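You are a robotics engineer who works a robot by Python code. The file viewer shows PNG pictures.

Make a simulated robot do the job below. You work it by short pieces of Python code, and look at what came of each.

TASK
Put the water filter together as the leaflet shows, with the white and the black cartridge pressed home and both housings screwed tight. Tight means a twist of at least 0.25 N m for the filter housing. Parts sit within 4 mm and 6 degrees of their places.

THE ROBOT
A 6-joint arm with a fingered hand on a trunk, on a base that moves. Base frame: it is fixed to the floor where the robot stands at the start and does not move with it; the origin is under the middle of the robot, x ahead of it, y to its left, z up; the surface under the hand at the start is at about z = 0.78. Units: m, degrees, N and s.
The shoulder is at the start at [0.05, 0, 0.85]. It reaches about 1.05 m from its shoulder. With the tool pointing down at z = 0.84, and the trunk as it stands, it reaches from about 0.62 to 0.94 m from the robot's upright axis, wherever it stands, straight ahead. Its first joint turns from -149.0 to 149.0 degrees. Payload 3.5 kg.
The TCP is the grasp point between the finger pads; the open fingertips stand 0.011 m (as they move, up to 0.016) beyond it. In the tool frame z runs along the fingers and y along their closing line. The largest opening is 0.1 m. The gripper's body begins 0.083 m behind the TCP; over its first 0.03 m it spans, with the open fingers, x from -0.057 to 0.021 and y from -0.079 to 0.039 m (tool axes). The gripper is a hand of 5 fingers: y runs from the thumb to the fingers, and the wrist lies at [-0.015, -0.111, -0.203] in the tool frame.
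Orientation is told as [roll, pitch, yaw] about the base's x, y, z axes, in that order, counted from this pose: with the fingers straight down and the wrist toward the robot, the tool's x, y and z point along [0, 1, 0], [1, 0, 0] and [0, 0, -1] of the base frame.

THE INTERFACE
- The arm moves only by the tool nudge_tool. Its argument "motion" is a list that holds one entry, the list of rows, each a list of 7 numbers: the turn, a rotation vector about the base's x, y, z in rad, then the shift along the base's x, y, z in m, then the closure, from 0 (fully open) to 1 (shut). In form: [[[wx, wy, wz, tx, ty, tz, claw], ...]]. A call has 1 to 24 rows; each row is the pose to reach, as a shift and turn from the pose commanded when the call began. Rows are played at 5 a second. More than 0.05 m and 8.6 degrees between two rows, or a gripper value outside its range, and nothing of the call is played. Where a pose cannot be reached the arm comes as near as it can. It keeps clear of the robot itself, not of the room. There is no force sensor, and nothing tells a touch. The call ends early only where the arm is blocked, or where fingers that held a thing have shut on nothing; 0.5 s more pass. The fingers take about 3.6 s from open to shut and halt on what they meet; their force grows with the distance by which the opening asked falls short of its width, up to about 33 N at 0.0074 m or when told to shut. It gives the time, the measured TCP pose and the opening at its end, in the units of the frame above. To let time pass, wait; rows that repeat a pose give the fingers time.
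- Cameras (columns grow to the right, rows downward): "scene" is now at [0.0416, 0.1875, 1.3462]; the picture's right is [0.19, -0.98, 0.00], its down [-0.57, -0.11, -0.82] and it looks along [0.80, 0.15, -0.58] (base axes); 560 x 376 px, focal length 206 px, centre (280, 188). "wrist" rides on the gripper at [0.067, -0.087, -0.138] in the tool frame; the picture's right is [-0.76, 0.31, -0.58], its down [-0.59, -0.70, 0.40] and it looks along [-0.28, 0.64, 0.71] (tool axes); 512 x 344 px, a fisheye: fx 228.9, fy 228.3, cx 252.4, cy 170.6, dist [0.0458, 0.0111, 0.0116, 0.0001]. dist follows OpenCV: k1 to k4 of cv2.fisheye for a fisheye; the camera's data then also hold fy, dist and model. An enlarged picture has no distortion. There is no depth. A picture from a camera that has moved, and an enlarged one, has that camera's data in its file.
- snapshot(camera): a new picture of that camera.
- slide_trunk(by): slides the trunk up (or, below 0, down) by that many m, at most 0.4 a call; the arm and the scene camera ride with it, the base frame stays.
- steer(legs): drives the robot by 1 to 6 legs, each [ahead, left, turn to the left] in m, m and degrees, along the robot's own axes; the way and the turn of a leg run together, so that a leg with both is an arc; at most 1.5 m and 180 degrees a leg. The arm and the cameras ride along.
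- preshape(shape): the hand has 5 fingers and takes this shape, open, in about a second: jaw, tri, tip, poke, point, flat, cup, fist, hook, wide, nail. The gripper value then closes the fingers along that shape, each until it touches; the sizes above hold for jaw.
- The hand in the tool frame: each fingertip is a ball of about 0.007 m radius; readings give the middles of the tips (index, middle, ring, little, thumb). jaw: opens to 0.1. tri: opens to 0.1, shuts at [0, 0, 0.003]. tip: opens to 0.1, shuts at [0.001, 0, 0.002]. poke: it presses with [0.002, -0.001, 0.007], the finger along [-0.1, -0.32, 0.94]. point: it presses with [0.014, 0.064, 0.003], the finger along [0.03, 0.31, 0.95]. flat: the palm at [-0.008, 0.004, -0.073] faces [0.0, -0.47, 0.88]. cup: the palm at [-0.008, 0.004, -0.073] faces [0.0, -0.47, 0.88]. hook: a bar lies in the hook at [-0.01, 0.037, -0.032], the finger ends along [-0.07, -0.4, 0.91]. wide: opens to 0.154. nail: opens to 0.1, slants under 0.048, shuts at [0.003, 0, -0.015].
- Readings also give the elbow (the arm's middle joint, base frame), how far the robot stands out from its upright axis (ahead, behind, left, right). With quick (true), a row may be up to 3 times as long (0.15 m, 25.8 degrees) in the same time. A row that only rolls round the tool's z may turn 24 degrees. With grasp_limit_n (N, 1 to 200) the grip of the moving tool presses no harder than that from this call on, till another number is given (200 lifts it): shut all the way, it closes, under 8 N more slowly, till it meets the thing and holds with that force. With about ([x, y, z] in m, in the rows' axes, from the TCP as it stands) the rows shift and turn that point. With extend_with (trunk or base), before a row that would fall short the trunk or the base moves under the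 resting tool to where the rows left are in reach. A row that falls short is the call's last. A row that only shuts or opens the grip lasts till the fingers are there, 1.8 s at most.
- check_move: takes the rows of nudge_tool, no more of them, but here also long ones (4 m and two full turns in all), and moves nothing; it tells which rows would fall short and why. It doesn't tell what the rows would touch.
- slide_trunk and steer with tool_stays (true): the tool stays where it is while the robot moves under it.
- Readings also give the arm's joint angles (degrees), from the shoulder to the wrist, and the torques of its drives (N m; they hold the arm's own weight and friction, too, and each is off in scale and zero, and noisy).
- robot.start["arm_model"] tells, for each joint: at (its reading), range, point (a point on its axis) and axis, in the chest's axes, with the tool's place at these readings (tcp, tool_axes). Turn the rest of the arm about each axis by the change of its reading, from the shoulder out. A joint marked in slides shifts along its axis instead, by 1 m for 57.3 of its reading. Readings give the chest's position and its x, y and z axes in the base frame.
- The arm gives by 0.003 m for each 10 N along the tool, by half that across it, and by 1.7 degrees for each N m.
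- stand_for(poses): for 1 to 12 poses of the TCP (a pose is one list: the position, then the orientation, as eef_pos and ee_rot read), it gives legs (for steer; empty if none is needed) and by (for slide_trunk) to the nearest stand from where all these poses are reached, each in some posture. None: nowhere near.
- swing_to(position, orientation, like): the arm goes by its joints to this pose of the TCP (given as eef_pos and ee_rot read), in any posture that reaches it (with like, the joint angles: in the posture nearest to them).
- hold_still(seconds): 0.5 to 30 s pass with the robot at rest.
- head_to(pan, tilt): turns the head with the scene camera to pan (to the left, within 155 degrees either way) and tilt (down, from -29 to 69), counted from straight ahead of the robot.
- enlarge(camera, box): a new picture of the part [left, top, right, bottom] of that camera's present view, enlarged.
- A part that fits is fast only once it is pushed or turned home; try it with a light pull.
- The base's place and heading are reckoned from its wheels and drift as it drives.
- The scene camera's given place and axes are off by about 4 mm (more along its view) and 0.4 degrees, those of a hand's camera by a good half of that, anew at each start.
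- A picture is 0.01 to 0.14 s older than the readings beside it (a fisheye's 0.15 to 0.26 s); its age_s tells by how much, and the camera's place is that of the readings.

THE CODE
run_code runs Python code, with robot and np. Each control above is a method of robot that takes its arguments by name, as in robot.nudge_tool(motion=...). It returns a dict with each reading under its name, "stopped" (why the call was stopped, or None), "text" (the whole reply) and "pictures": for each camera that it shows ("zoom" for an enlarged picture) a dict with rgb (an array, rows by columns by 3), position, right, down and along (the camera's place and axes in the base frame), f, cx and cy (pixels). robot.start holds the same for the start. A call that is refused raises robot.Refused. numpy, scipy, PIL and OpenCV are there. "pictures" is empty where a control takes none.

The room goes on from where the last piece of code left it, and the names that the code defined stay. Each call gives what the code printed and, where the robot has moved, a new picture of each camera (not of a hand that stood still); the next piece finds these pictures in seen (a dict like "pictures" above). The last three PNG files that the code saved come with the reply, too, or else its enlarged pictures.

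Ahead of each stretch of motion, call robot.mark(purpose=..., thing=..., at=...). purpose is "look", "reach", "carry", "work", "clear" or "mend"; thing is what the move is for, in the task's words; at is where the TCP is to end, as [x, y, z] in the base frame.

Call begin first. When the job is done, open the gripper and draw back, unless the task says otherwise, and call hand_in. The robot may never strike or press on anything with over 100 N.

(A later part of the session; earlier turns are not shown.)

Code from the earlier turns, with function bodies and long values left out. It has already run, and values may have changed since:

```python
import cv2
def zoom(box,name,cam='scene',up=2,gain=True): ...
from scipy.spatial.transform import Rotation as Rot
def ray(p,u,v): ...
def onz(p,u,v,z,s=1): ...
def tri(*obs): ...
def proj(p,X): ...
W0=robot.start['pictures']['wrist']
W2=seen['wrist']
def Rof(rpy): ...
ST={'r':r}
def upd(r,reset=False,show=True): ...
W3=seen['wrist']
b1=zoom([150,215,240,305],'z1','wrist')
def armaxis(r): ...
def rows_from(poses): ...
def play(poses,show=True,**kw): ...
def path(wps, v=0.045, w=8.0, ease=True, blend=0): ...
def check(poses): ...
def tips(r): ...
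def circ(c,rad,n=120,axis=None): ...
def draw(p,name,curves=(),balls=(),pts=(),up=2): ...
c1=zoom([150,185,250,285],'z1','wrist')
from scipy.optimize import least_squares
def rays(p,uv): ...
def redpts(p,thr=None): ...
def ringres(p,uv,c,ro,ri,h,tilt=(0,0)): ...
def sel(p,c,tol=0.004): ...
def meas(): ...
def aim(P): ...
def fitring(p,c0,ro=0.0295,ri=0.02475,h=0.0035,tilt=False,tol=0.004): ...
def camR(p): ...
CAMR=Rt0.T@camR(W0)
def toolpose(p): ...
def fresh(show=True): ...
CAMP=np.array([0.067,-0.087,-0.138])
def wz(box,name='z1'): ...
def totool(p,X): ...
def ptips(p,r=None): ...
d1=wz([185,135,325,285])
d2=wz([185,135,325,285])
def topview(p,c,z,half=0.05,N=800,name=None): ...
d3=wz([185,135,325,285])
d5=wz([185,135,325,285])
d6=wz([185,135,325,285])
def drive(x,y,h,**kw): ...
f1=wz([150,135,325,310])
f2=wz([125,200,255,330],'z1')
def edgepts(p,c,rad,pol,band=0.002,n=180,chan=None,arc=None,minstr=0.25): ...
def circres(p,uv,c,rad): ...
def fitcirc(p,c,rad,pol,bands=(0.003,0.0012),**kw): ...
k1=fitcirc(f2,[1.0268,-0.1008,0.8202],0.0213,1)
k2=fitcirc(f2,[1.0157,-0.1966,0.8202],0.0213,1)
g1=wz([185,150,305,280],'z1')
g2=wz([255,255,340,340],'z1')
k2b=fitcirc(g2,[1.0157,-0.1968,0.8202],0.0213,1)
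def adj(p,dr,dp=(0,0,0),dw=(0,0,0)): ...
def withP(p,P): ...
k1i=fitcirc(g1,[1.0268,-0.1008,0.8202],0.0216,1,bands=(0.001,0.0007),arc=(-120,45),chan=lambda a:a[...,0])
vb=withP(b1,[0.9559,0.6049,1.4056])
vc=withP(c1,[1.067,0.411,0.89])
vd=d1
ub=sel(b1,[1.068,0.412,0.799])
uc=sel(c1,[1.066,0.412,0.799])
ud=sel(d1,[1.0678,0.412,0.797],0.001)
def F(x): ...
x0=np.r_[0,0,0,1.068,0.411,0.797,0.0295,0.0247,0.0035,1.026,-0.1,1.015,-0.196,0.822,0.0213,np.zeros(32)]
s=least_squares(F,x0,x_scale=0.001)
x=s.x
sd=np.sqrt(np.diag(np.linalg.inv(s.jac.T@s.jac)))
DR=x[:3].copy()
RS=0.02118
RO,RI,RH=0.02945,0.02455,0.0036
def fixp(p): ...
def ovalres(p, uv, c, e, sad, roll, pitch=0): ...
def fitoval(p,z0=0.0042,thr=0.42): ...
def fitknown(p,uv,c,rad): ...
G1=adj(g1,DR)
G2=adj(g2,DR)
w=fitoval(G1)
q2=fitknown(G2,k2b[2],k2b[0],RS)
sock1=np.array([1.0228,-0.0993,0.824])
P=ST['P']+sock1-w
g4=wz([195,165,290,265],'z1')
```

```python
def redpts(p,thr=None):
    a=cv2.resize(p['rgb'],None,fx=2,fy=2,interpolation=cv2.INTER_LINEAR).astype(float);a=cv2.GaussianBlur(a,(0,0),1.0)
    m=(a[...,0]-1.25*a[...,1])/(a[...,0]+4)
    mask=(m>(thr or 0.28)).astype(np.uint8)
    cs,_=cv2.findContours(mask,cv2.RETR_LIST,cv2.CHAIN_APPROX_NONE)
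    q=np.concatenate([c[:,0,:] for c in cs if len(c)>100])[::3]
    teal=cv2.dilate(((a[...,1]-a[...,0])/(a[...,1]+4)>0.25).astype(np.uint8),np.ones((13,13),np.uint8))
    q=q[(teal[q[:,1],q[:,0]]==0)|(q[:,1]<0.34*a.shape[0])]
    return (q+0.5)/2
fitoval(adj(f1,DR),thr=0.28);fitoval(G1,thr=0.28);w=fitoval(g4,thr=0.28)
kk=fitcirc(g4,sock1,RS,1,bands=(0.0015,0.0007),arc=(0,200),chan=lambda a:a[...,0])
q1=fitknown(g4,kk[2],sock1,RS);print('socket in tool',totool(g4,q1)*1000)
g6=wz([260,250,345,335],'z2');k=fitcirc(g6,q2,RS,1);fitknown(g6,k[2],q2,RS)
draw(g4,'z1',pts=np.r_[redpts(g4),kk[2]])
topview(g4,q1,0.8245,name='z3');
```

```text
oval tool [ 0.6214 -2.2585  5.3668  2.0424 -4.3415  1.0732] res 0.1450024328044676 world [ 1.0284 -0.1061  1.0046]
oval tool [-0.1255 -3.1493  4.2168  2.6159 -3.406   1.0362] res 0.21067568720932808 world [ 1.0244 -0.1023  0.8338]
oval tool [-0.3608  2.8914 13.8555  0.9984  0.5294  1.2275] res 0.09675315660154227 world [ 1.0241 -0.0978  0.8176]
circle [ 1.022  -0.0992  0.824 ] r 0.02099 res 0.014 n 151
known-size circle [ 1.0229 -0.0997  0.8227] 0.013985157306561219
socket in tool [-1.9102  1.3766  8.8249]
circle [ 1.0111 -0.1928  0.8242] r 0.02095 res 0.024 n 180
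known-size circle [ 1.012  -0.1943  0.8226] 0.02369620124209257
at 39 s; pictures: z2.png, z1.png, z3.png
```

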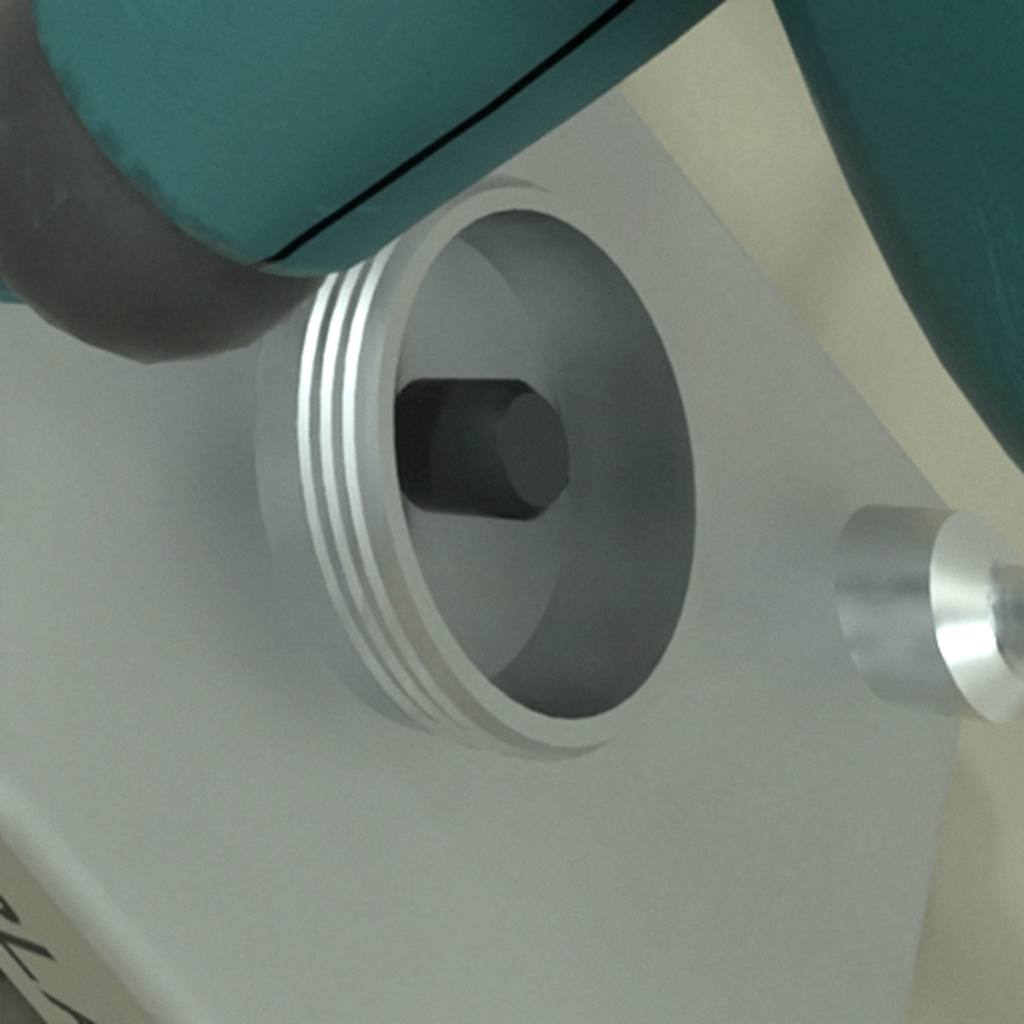

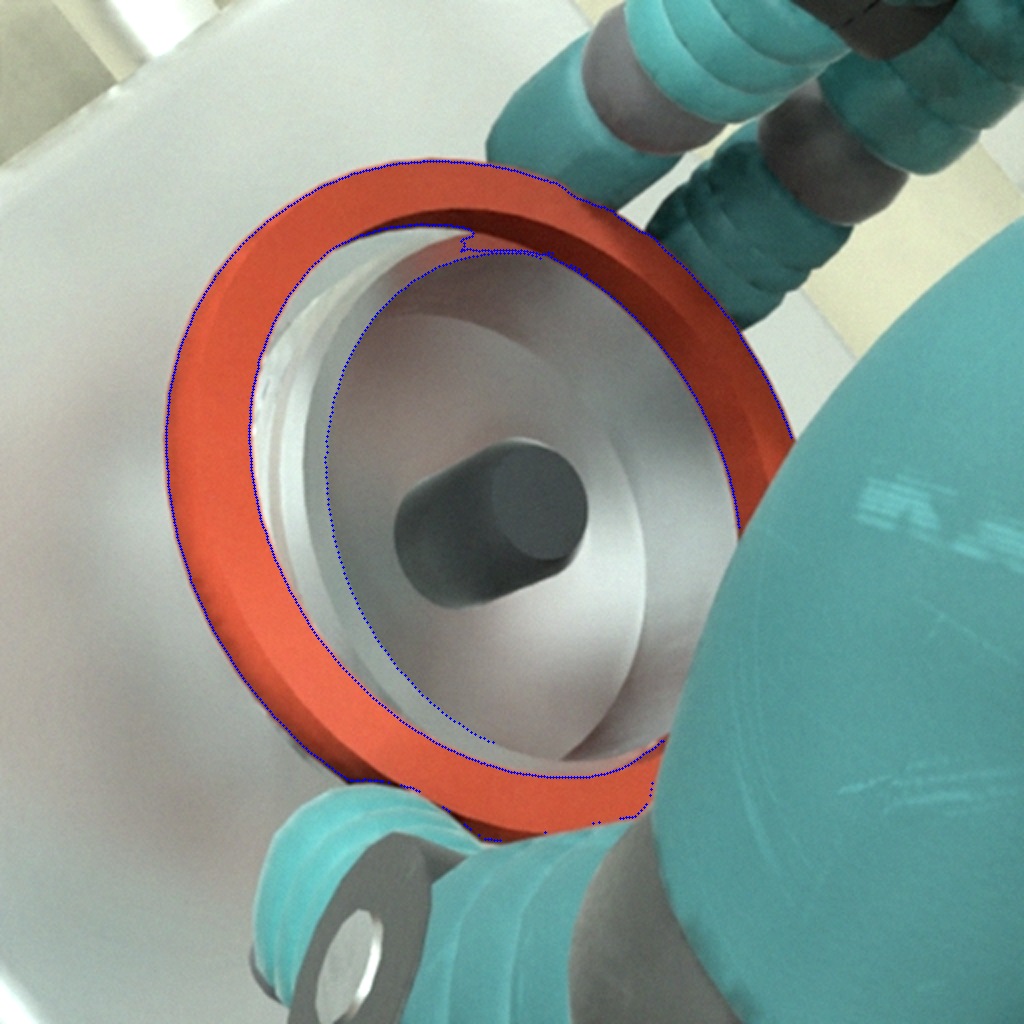

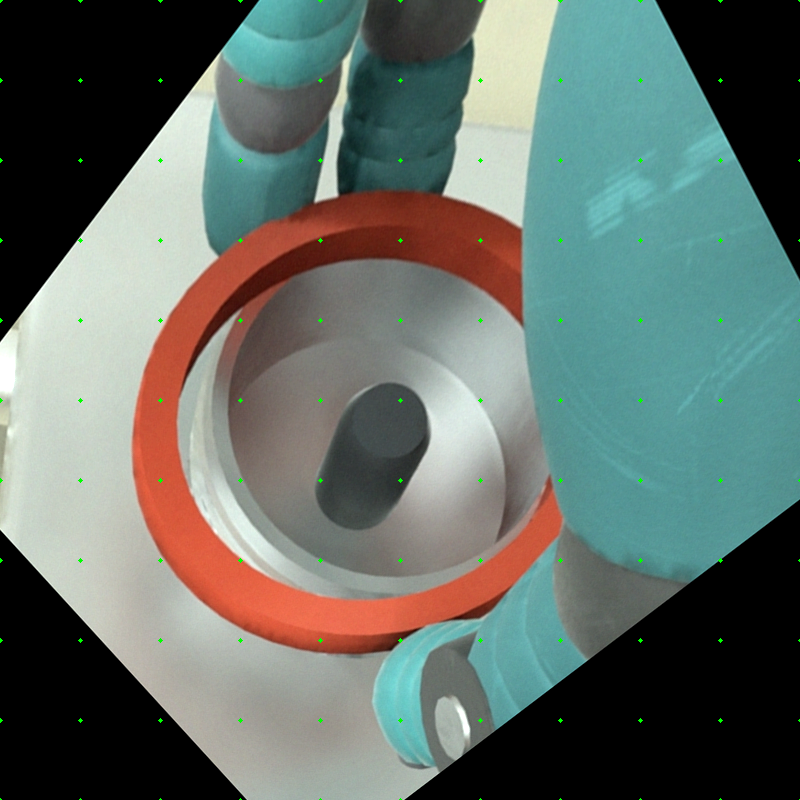

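```python
P=ST['P']+[0.004,-0.0024,0]
r=play([(ST['P']+[0.001,-0.0006,0.003],ST['R'],ST['g']),(P+[0,0,0.003],ST['R'],ST['g']),(P+[0,0,0.0015],ST['R'],ST['g'])])
def lookring(q1,q2box=None):
    g4=wz([195,165,290,265],'z1');fitoval(g4,thr=0.28)
    return g4
g4=lookring(q1)
g6=wz([255,250,340,335],'z2');k=fitcirc(g6,q2,RS,1);qq=fitknown(g6,k[2],q2,RS)
D12=np.array([0.0109,0.0946,0]);q1=qq+D12;print('socket in tool',totool(g4,q1)*1000)
g5=zoom([318,172,374,210],'z2')
topview(g4,q1,q1[2]+0.0018,name='z3');
```

```text
stopped None
clock 39.5
eef_pos [1.0226, -0.099, 0.8313]
ee_rot [0.3, 0.3, 12.3]
gripper_width 0.05
fingertips [[0.009, 0.0307, 0.0045], [-0.0097, 0.0324, 0.0038], [-0.0225, -0.0169, -0.0429], [-0.033, -0.0169, -0.0502], [-0.0001, -0.0342, 0.0039]]
joint angles [14.7, 76.9, 0.0, 14.1, 2.8, -40.3, -4.3]
joint torques [-0.2, 20.24, -2.04, -7.9, 0.17, 0.98, 0.16]
robot x, y, heading [0.1766, -0.2756, 24.0]
chest position [0.1741, -0.2726, 1.2003]
oval tool [-0.7442  3.0335 14.0113  0.9858  0.4876  1.8863] res 0.1132335962791154 world [ 1.0282 -0.1006  0.819 ]
circle [ 1.0128 -0.1948  0.8242] r 0.02118 res 0.017 n 180
known-size circle [ 1.0128 -0.1948  0.8242] 0.016876499336057615
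socket in tool [ 0.5543 -1.3567  8.837 ]
at 40 s; pictures: scene, wrist, z1.png, z2.png, z3.png
```

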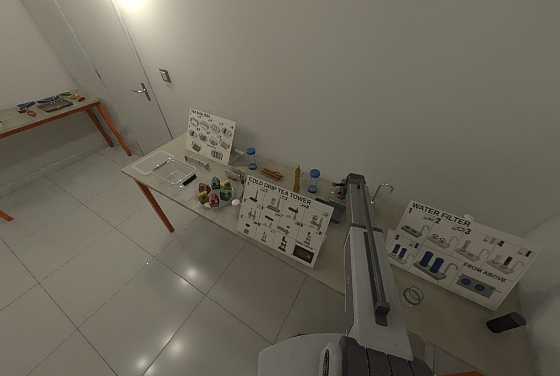

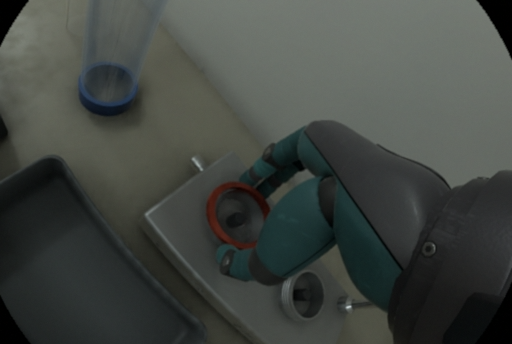

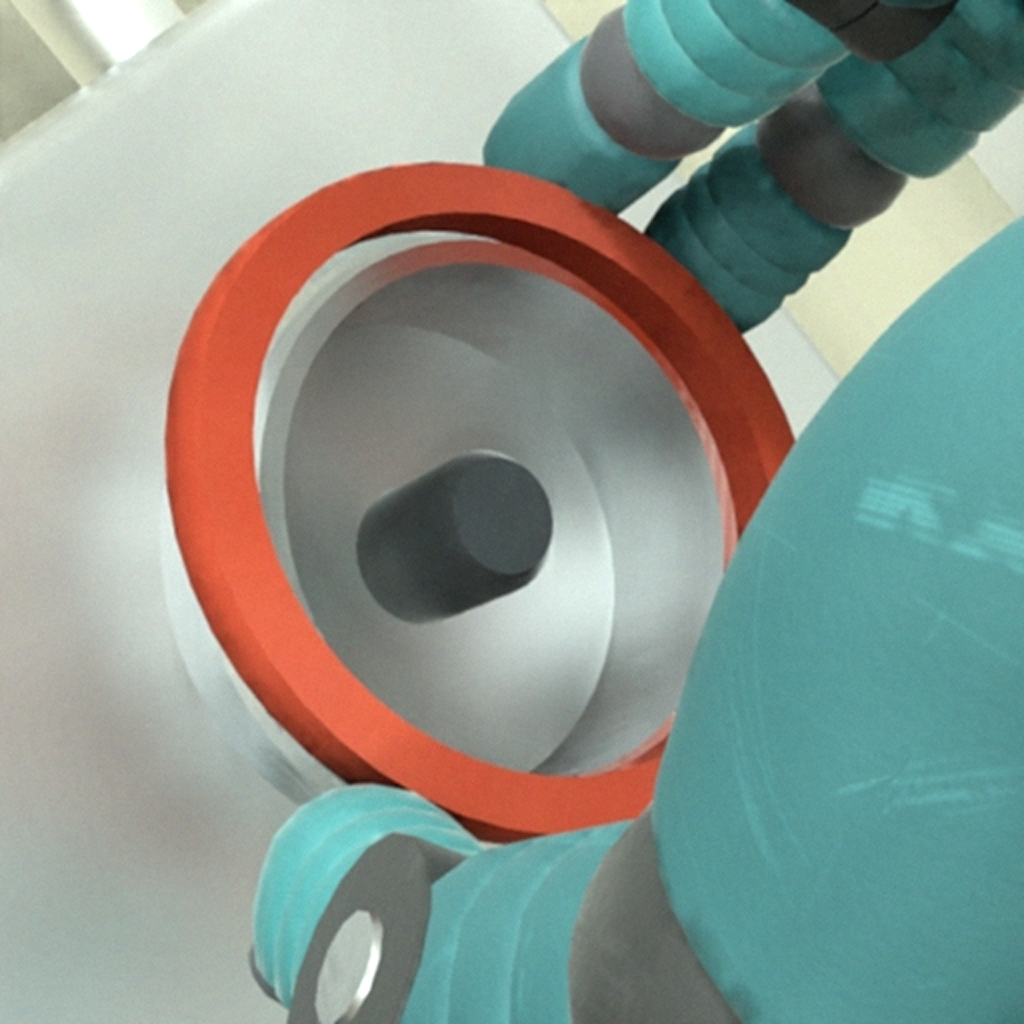

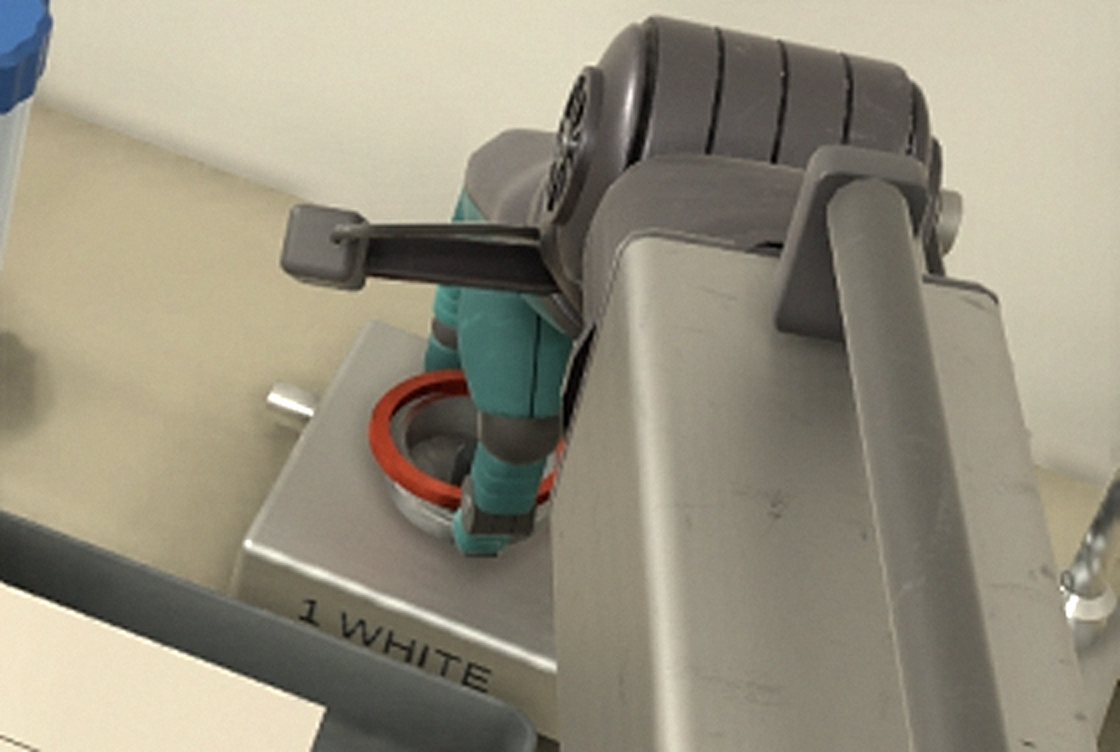

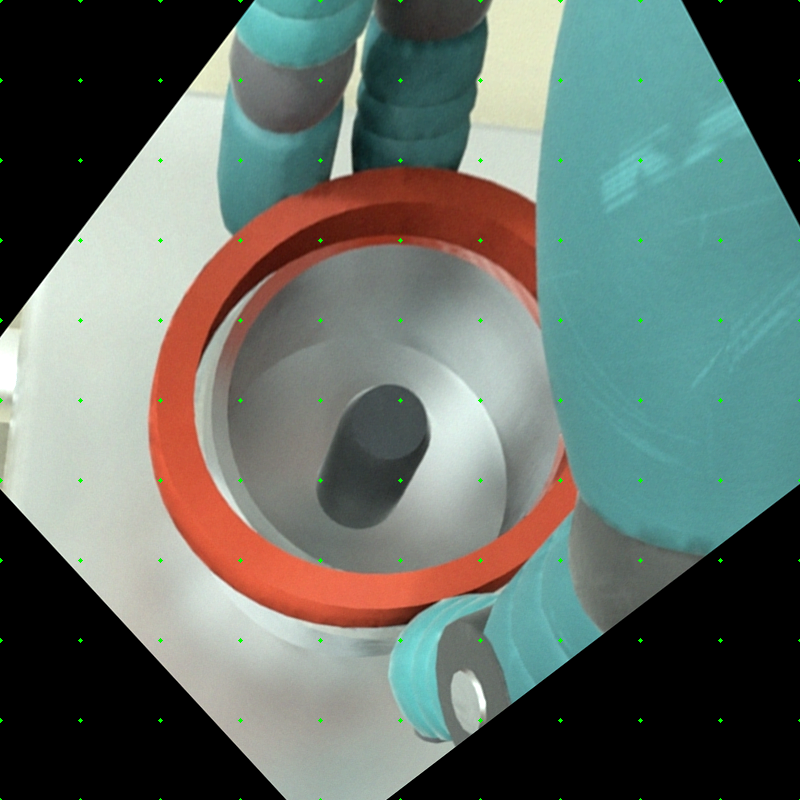

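```python
P=ST['P']+[0.0003,0,-0.001]
r=play([(P,ST['R'],0.425),(P,ST['R'],0.425),(P,ST['R'],0.425),(P,ST['R'],0.425)])
g4=wz([190,165,290,270],'z1')
g5=zoom([318,172,374,210],'z2')
topview(g4,q1,q1[2]+0.0018,name='z3');
```

```text
stopped None
clock 40.4
eef_pos [1.0229, -0.1, 0.8325]
ee_rot [0.3, 0.3, 12.3]
gripper_width 0.0568
fingertips [[0.0084, 0.036, 0.0043], [-0.0086, 0.0351, 0.0043], [-0.0238, -0.0171, -0.0408], [-0.033, -0.0159, -0.0487], [-0.0003, -0.0359, 0.0031]]
joint angles [14.6, 76.8, 0.0, 14.1, 2.8, -40.2, -4.3]
joint torques [-0.15, 20.42, -2.04, -8.0, 0.23, 0.93, 0.11]
robot x, y, heading [0.1766, -0.2756, 24.0]
chest position [0.1741, -0.2726, 1.2003]
at 40 s; pictures: scene, wrist, z1.png, z2.png, z3.png
```

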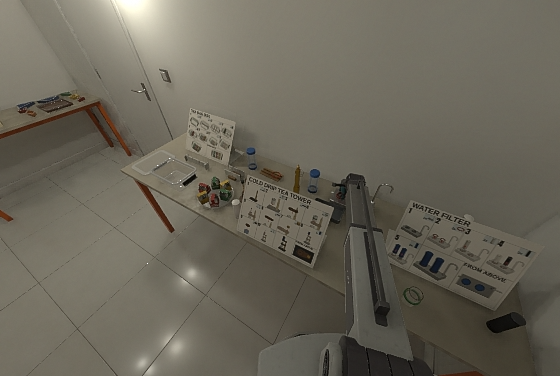

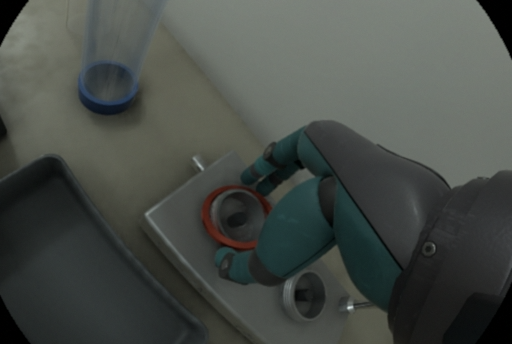

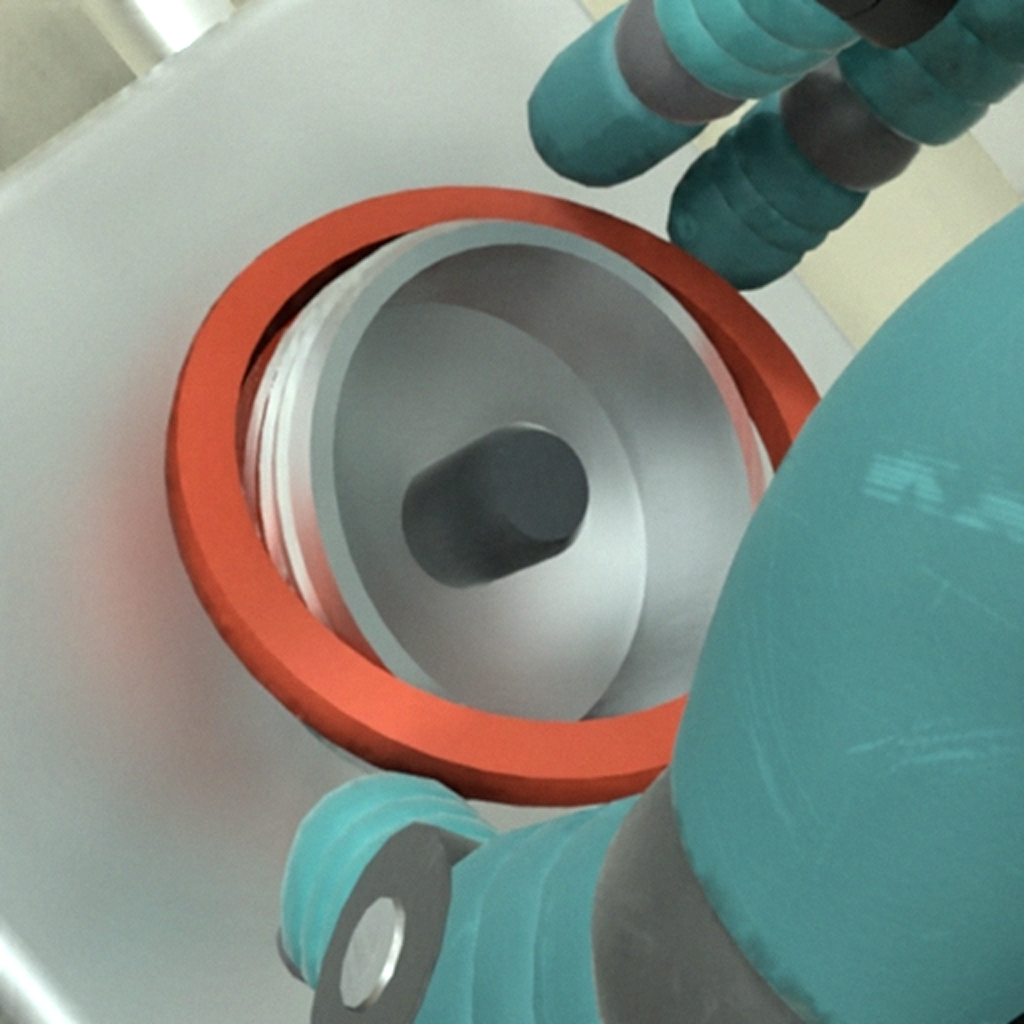

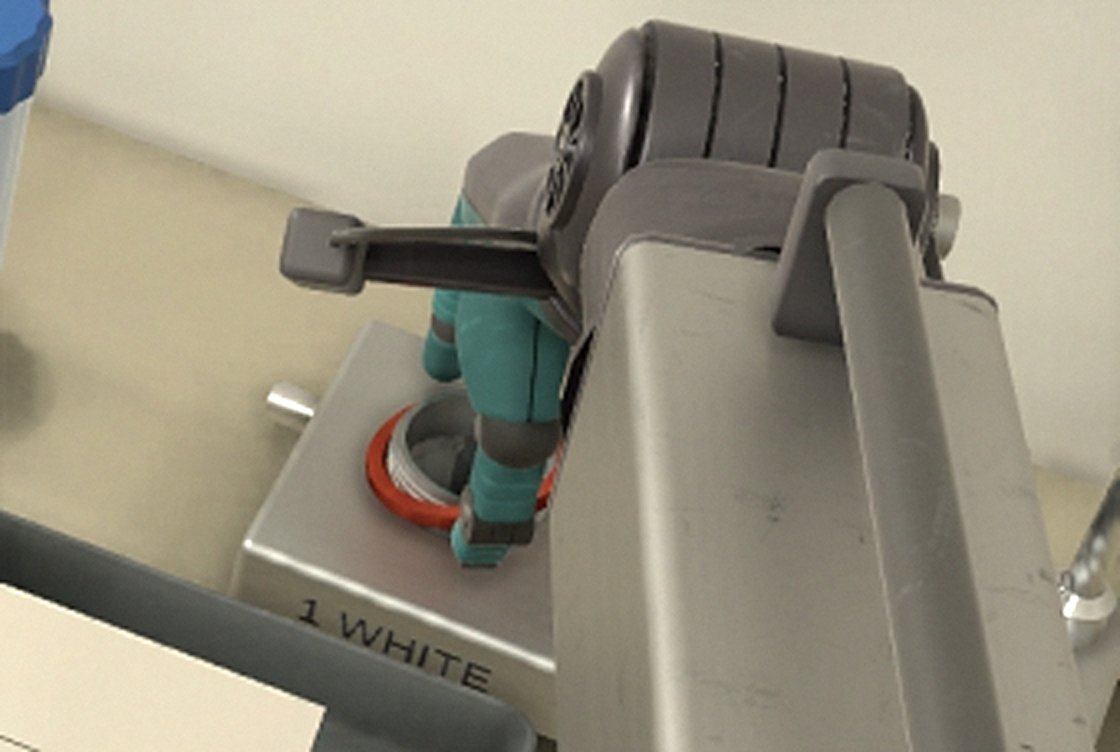

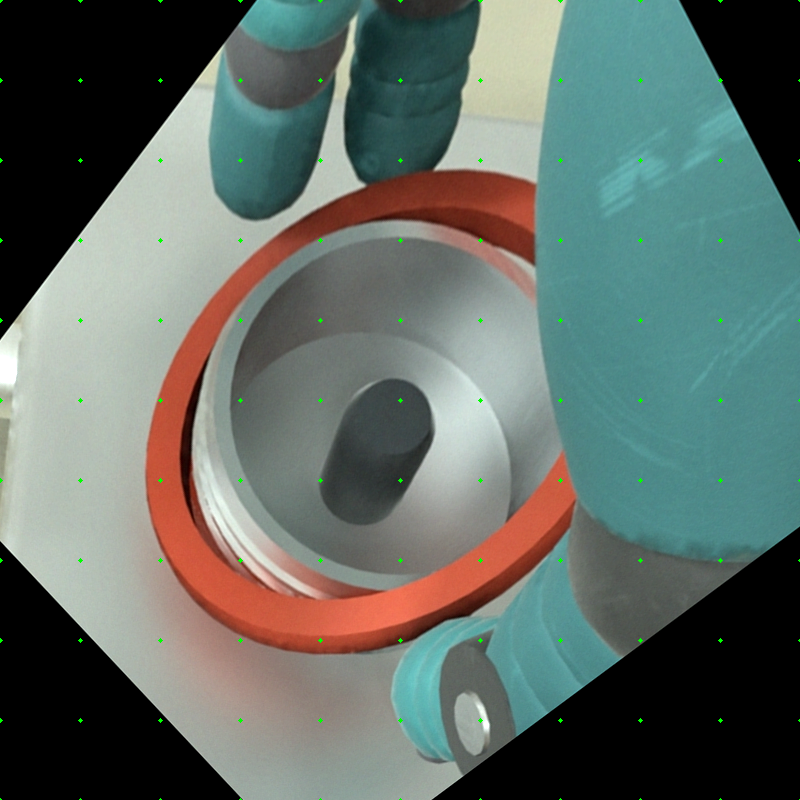

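```python
def fitring2(p,c0,tilts=((0,0),),thr=0.36):
    uv=redpts(p,thr);best=None
    for t in tilts:
        x0=[*c0,*np.radians(t)]
        for fs in (3,1.0,0.3,0.15):
            s=least_squares(lambda x:1000*ringres(p,uv,x[:3],RO,RI,RH,x[3:5]),x0,loss='cauchy',f_scale=fs,x_scale=0.001);x0=s.x
        if best is None or s.cost<best.cost: best=s
    print('ring',best.x[:3],'tool',totool(p,best.x[:3])*1000,'tilt',np.degrees(best.x[3:]),'res',np.median(abs(best.fun)));return best.x
g6=wz([255,250,340,335],'z2');k=fitcirc(g6,q2,RS,1);qq=fitknown(g6,k[2],q2,RS);q1=qq+D12;print(q1)
xr=fitring2(g4,q1,[(-20,0),(-30,0),(-20,10)])
kb=fitcirc(g4,q1-[0,0,0.016],RS,-1,bands=(0.002,0.001),arc=(-120,-30));fitknown(g4,kb[2],q1-[0,0,0.016],RS)
draw(g4,'z1',curves=[circ(xr[:3],0.027,axis=xr[3:]),circ(q1,RS),circ(q1-[0,0,0.016],RS)],balls=[(t,0.007) for t in ptips(g4)])
C=circ(xr[:3],0.027,12,axis=xr[3:]);print(np.c_[(C-q1)*1000,np.linalg.norm((C-q1)[:,:2],axis=1)*1000]);print((ptips(g4)-q1)*1000)
```

```text
circle [ 1.0133 -0.1959  0.8242] r 0.02133 res 0.023 n 180
known-size circle [ 1.0127 -0.1949  0.8252] 0.022561830300315416
[ 1.0236 -0.1003  0.8252]
ring [ 1.0228 -0.0976  0.8241] tool [ 3.4064 -2.0441  7.9387] tilt [-23.9004   4.4207] res 0.13902356834037505
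circle [ 1.0236 -0.1005  0.8092] r 0.02067 res 0.017 n 162
known-size circle [ 1.0258 -0.1015  0.8054] 0.01609606347899306
[[ 26.0658   2.2904  -3.1177  26.1663]
 [ 22.2451  14.6907  -8.3109  26.6583]
 [ 12.2347  23.8831 -11.5709  26.8345]
 [ -1.283   27.4044 -12.0244  27.4344]
 [-14.6861  24.3111  -9.5496  28.4026]
 [-24.3831  15.4321  -4.8099  28.8563]
 [-27.7758   3.1465   0.9249  27.9535]
 [-23.9551  -9.2539   6.1181  25.6804]
 [-13.9447 -18.4462   9.3782  23.124 ]
 [ -0.427  -21.9675   9.8317  21.9716]
 [ 12.9761 -18.8742   7.3569  22.9045]
 [ 22.6731  -9.9952   2.6172  24.7785]]
[[ 35.2866  15.6452   2.3992]
 [ 38.0076  -1.1596   2.3303]
 [ -9.5566 -27.2189  47.5901]
 [ -6.3947 -35.9817  55.4454]
 [-33.1325  -8.0909   3.8728]]
at 40 s; pictures: z2.png, z1.png
```

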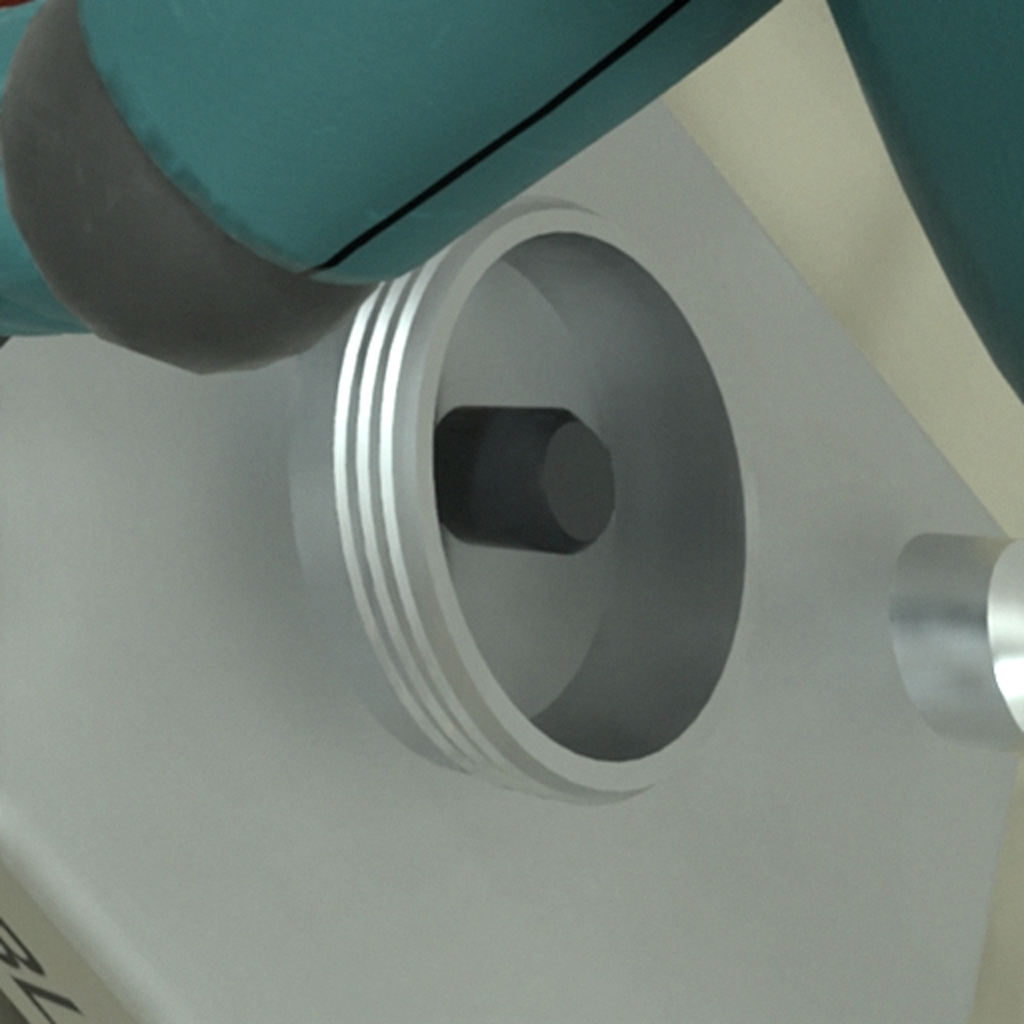

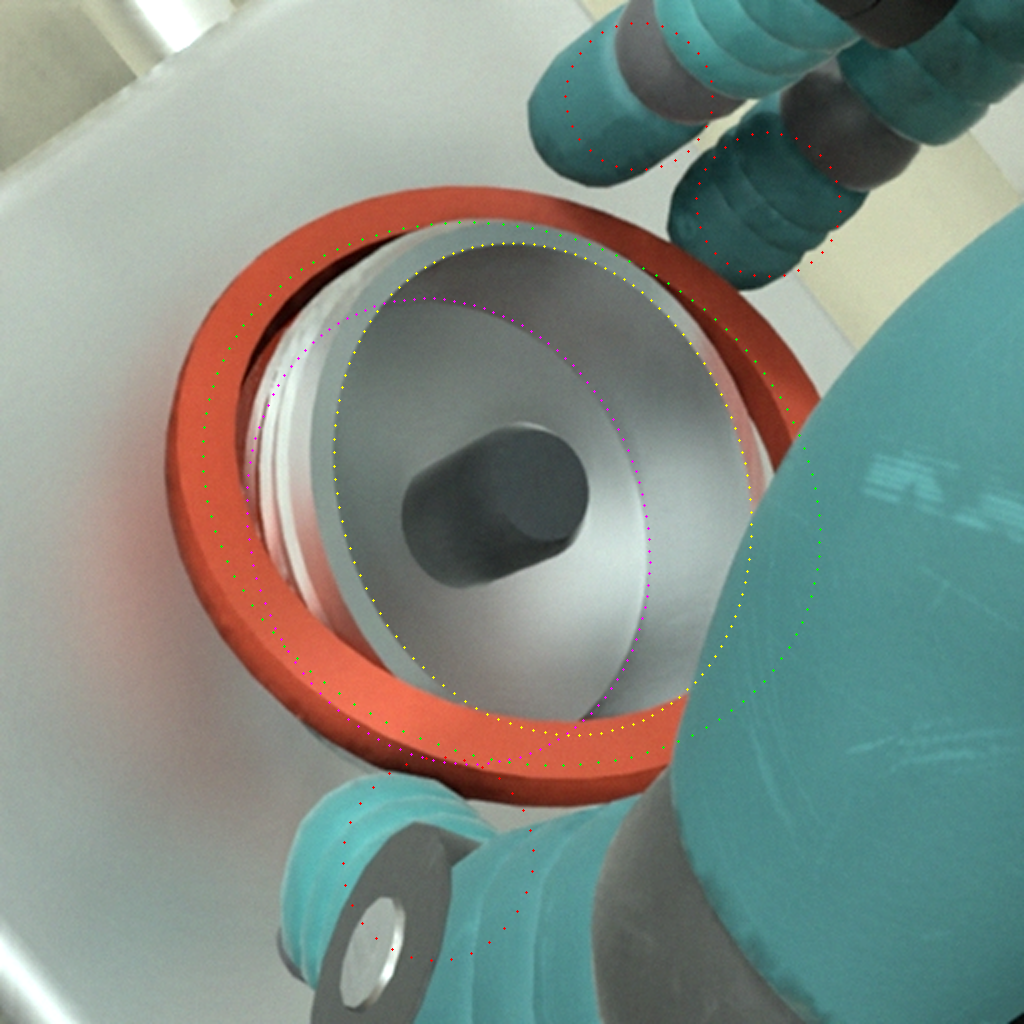

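```python
P=ST['P']
r=play([(P,ST['R'],0.35),(P,ST['R'],0.35),(P,ST['R'],0.35)])
g4=wz([190,165,290,270],'z1')
g5=zoom([318,172,374,210],'z2')
xr=fitring2(g4,q1-[0,0,0.007],[(-20,0),(0,0),(-10,0)])
C=circ(xr[:3],0.027,12,axis=xr[3:]);print(np.c_[(C-q1)*1000,np.linalg.norm((C-q1)[:,:2],axis=1)*1000]);print((ptips(g4)-q1)*1000)
```

```text
stopped None
clock 41.4
eef_pos [1.0229, -0.1, 0.8325]
ee_rot [0.3, 0.3, 12.3]
gripper_width 0.0641
fingertips [[0.0095, 0.0396, 0.0037], [-0.009, 0.039, 0.0038], [-0.0238, -0.0171, -0.0408], [-0.033, -0.0159, -0.0487], [0.0003, -0.0394, 0.0036]]
joint angles [14.6, 76.9, 0.0, 14.1, 2.8, -40.2, -4.3]
joint torques [-0.3, 20.24, -1.96, -8.02, 0.17, 0.96, 0.13]
robot x, y, heading [0.1766, -0.2756, 24.0]
chest position [0.1741, -0.2726, 1.2003]
ring [ 1.0192 -0.1001  0.8196] tool [ 1.7314 -6.0619 12.4822] tilt [-4.4711  4.7107] res 0.2163600284120406
[[ 22.4598   0.1597  -7.8452  22.4604]
 [ 18.8115  13.6302  -8.5997  23.2304]
 [  8.9305  23.5145  -8.5585  25.1532]
 [ -4.5355  27.1641  -7.7326  27.5401]
 [-17.9784  23.601   -6.3433  29.6687]
 [-27.796   13.78    -4.763   31.0243]
 [-31.3579   0.3327  -3.415   31.3596]
 [-27.7095 -13.1378  -2.6605  30.6662]
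 [-17.8285 -23.0221  -2.7018  29.1183]
 [ -4.3625 -26.6717  -3.5276  27.0261]
 [  9.0803 -23.1087  -4.9169  24.8287]
 [ 18.898  -13.2877  -6.4972  23.1019]]
[[ 38.5752  17.4814   2.993 ]
 [ 41.9067  -0.7254   2.8154]
 [ -9.5602 -27.2219  47.5871]
 [ -6.399  -35.9853  55.442 ]
 [-36.6823  -8.2443   3.3864]]
at 41 s; pictures: scene, wrist, z1.png, z2.png
```

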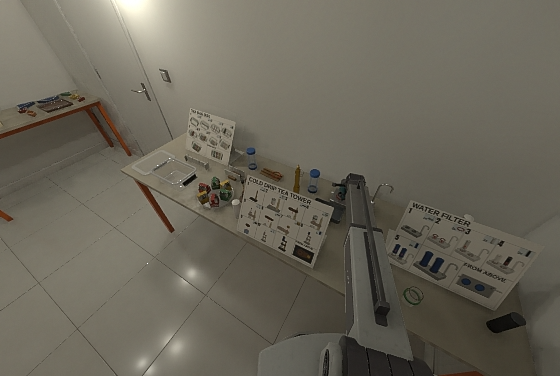

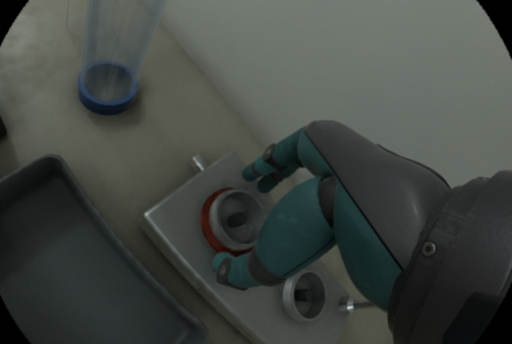

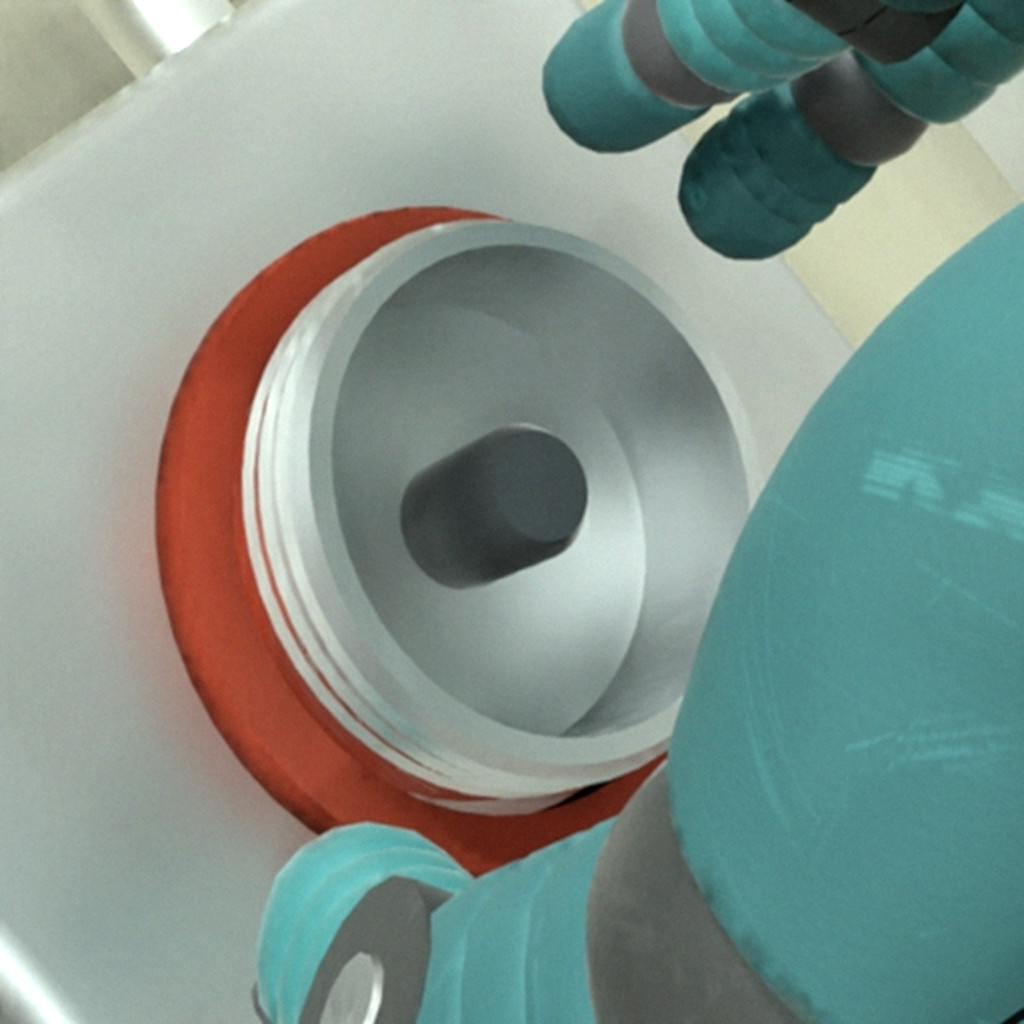

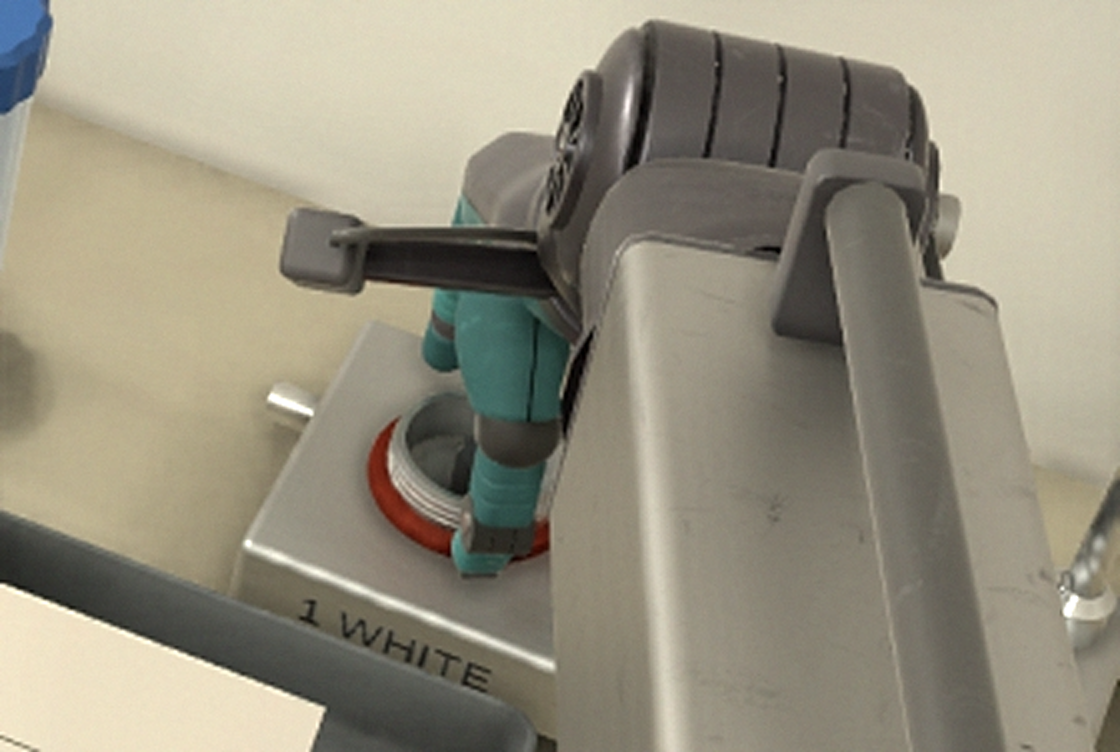

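```python
robot.mark(purpose="clear", thing="first red ring", at=[1.0255,-0.1,1.0])
r=play(path([([1.0255,-0.1005,1.0],None,0.28)],v=0.04),show=False)
h1=wz([135,210,215,290],'z1')
k=fitcirc(h1,q1,RS,1);qa=fitknown(h1,k[2],q1,RS)
draw(h1,'z1',curves=[circ(qa-[0,0,0.0127],RO,60),circ(qa-[0,0,0.0163],RO,60)])
h2=zoom([316,180,366,214],'z2')
```

```text
circle [ 1.0235 -0.1002  0.8252] r 0.02120 res 0.021 n 176
known-size circle [ 1.0234 -0.1002  0.8254] 0.02101583150721474
at 43 s; pictures: scene, wrist, z1.png, z2.png
```

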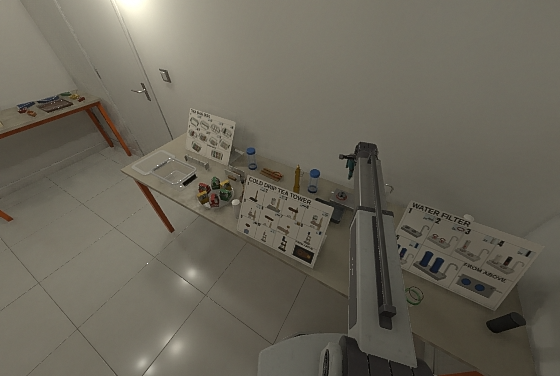

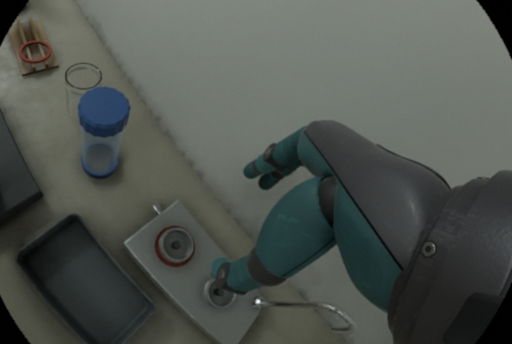

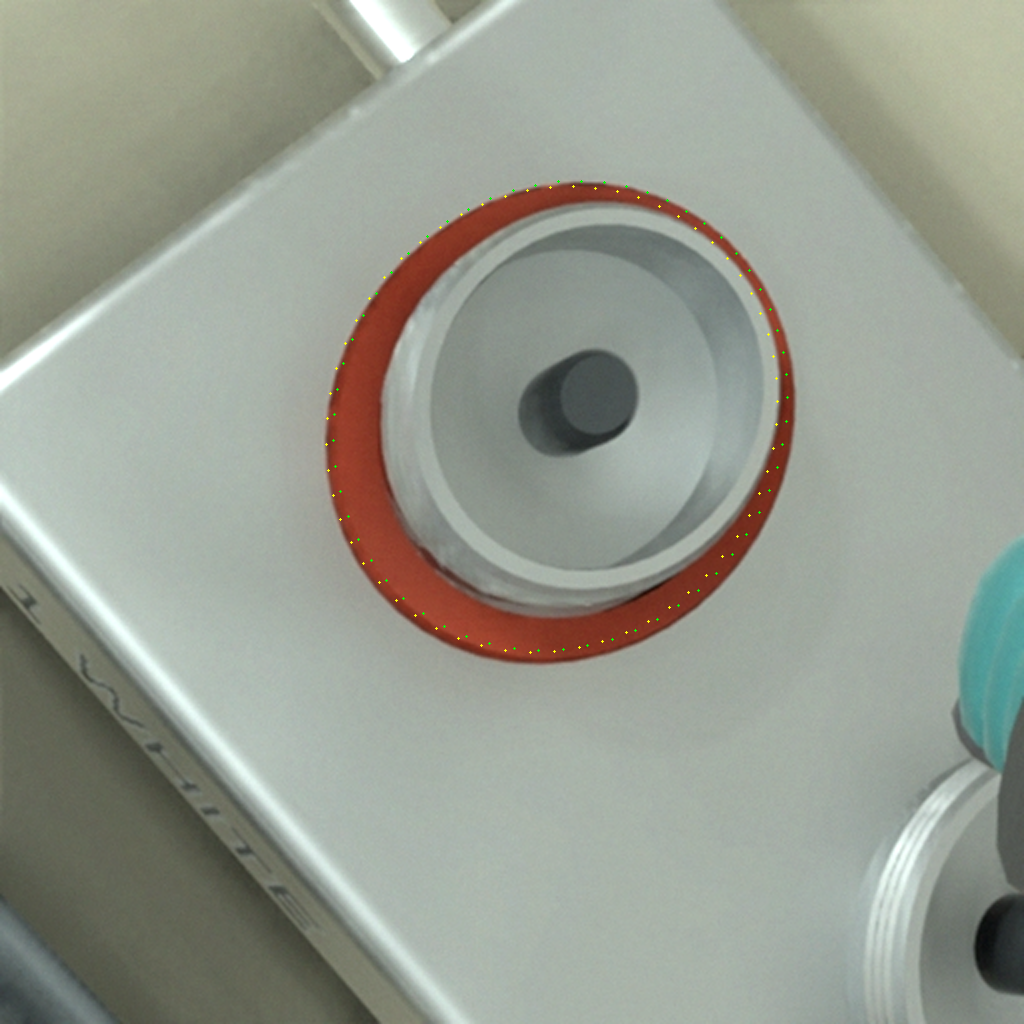

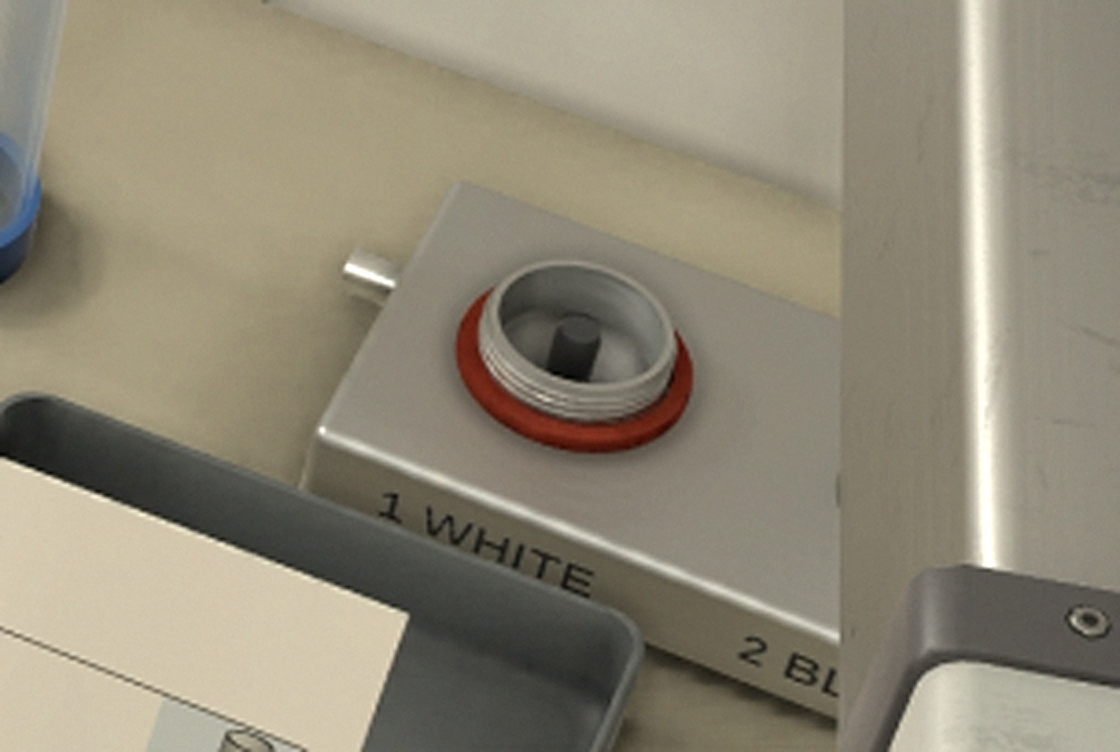

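```python
robot.mark(purpose="reach", thing="second red ring", at=[1.052,0.338,0.80])
r=drive(0.23,0.625,-6)
i1=wz([125,200,215,290],'z1')
xr=fitring2(i1,[1.052,0.338,0.797],thr=0.28)
i2=zoom([370,185,450,240],'z2')
```

```text
leg [0.1959 0.8913] -30.0
stopped None
clock 48.0
eef_pos [1.0526, 0.3745, 0.997]
ee_rot [0.1, 0.2, -16.2]
gripper_width 0.0711
fingertips [[0.0095, 0.0428, 0.0032], [-0.0074, 0.0432, 0.0038], [-0.0238, -0.0171, -0.0408], [-0.033, -0.0159, -0.0487], [0.0, -0.0429, 0.0028]]
joint angles [14.6, 90.1, 0.0, 13.0, 2.3, -53.4, -3.5]
joint torques [-0.35, 20.64, -1.95, -0.73, 0.29, 0.93, 0.12]
robot x, y, heading [0.2241, 0.624, -4.2]
chest position [0.2245, 0.6256, 1.2002]
cmd [1.055  0.3772 1.    ] [  0.    0.  -16.1]
ring [1.0624 0.3544 0.8013] tool [-20.891   14.4994 198.4927] tilt [0.5097 0.5692] res 0.07562498309501148
at 48 s; pictures: scene, wrist, z1.png, z2.png
```

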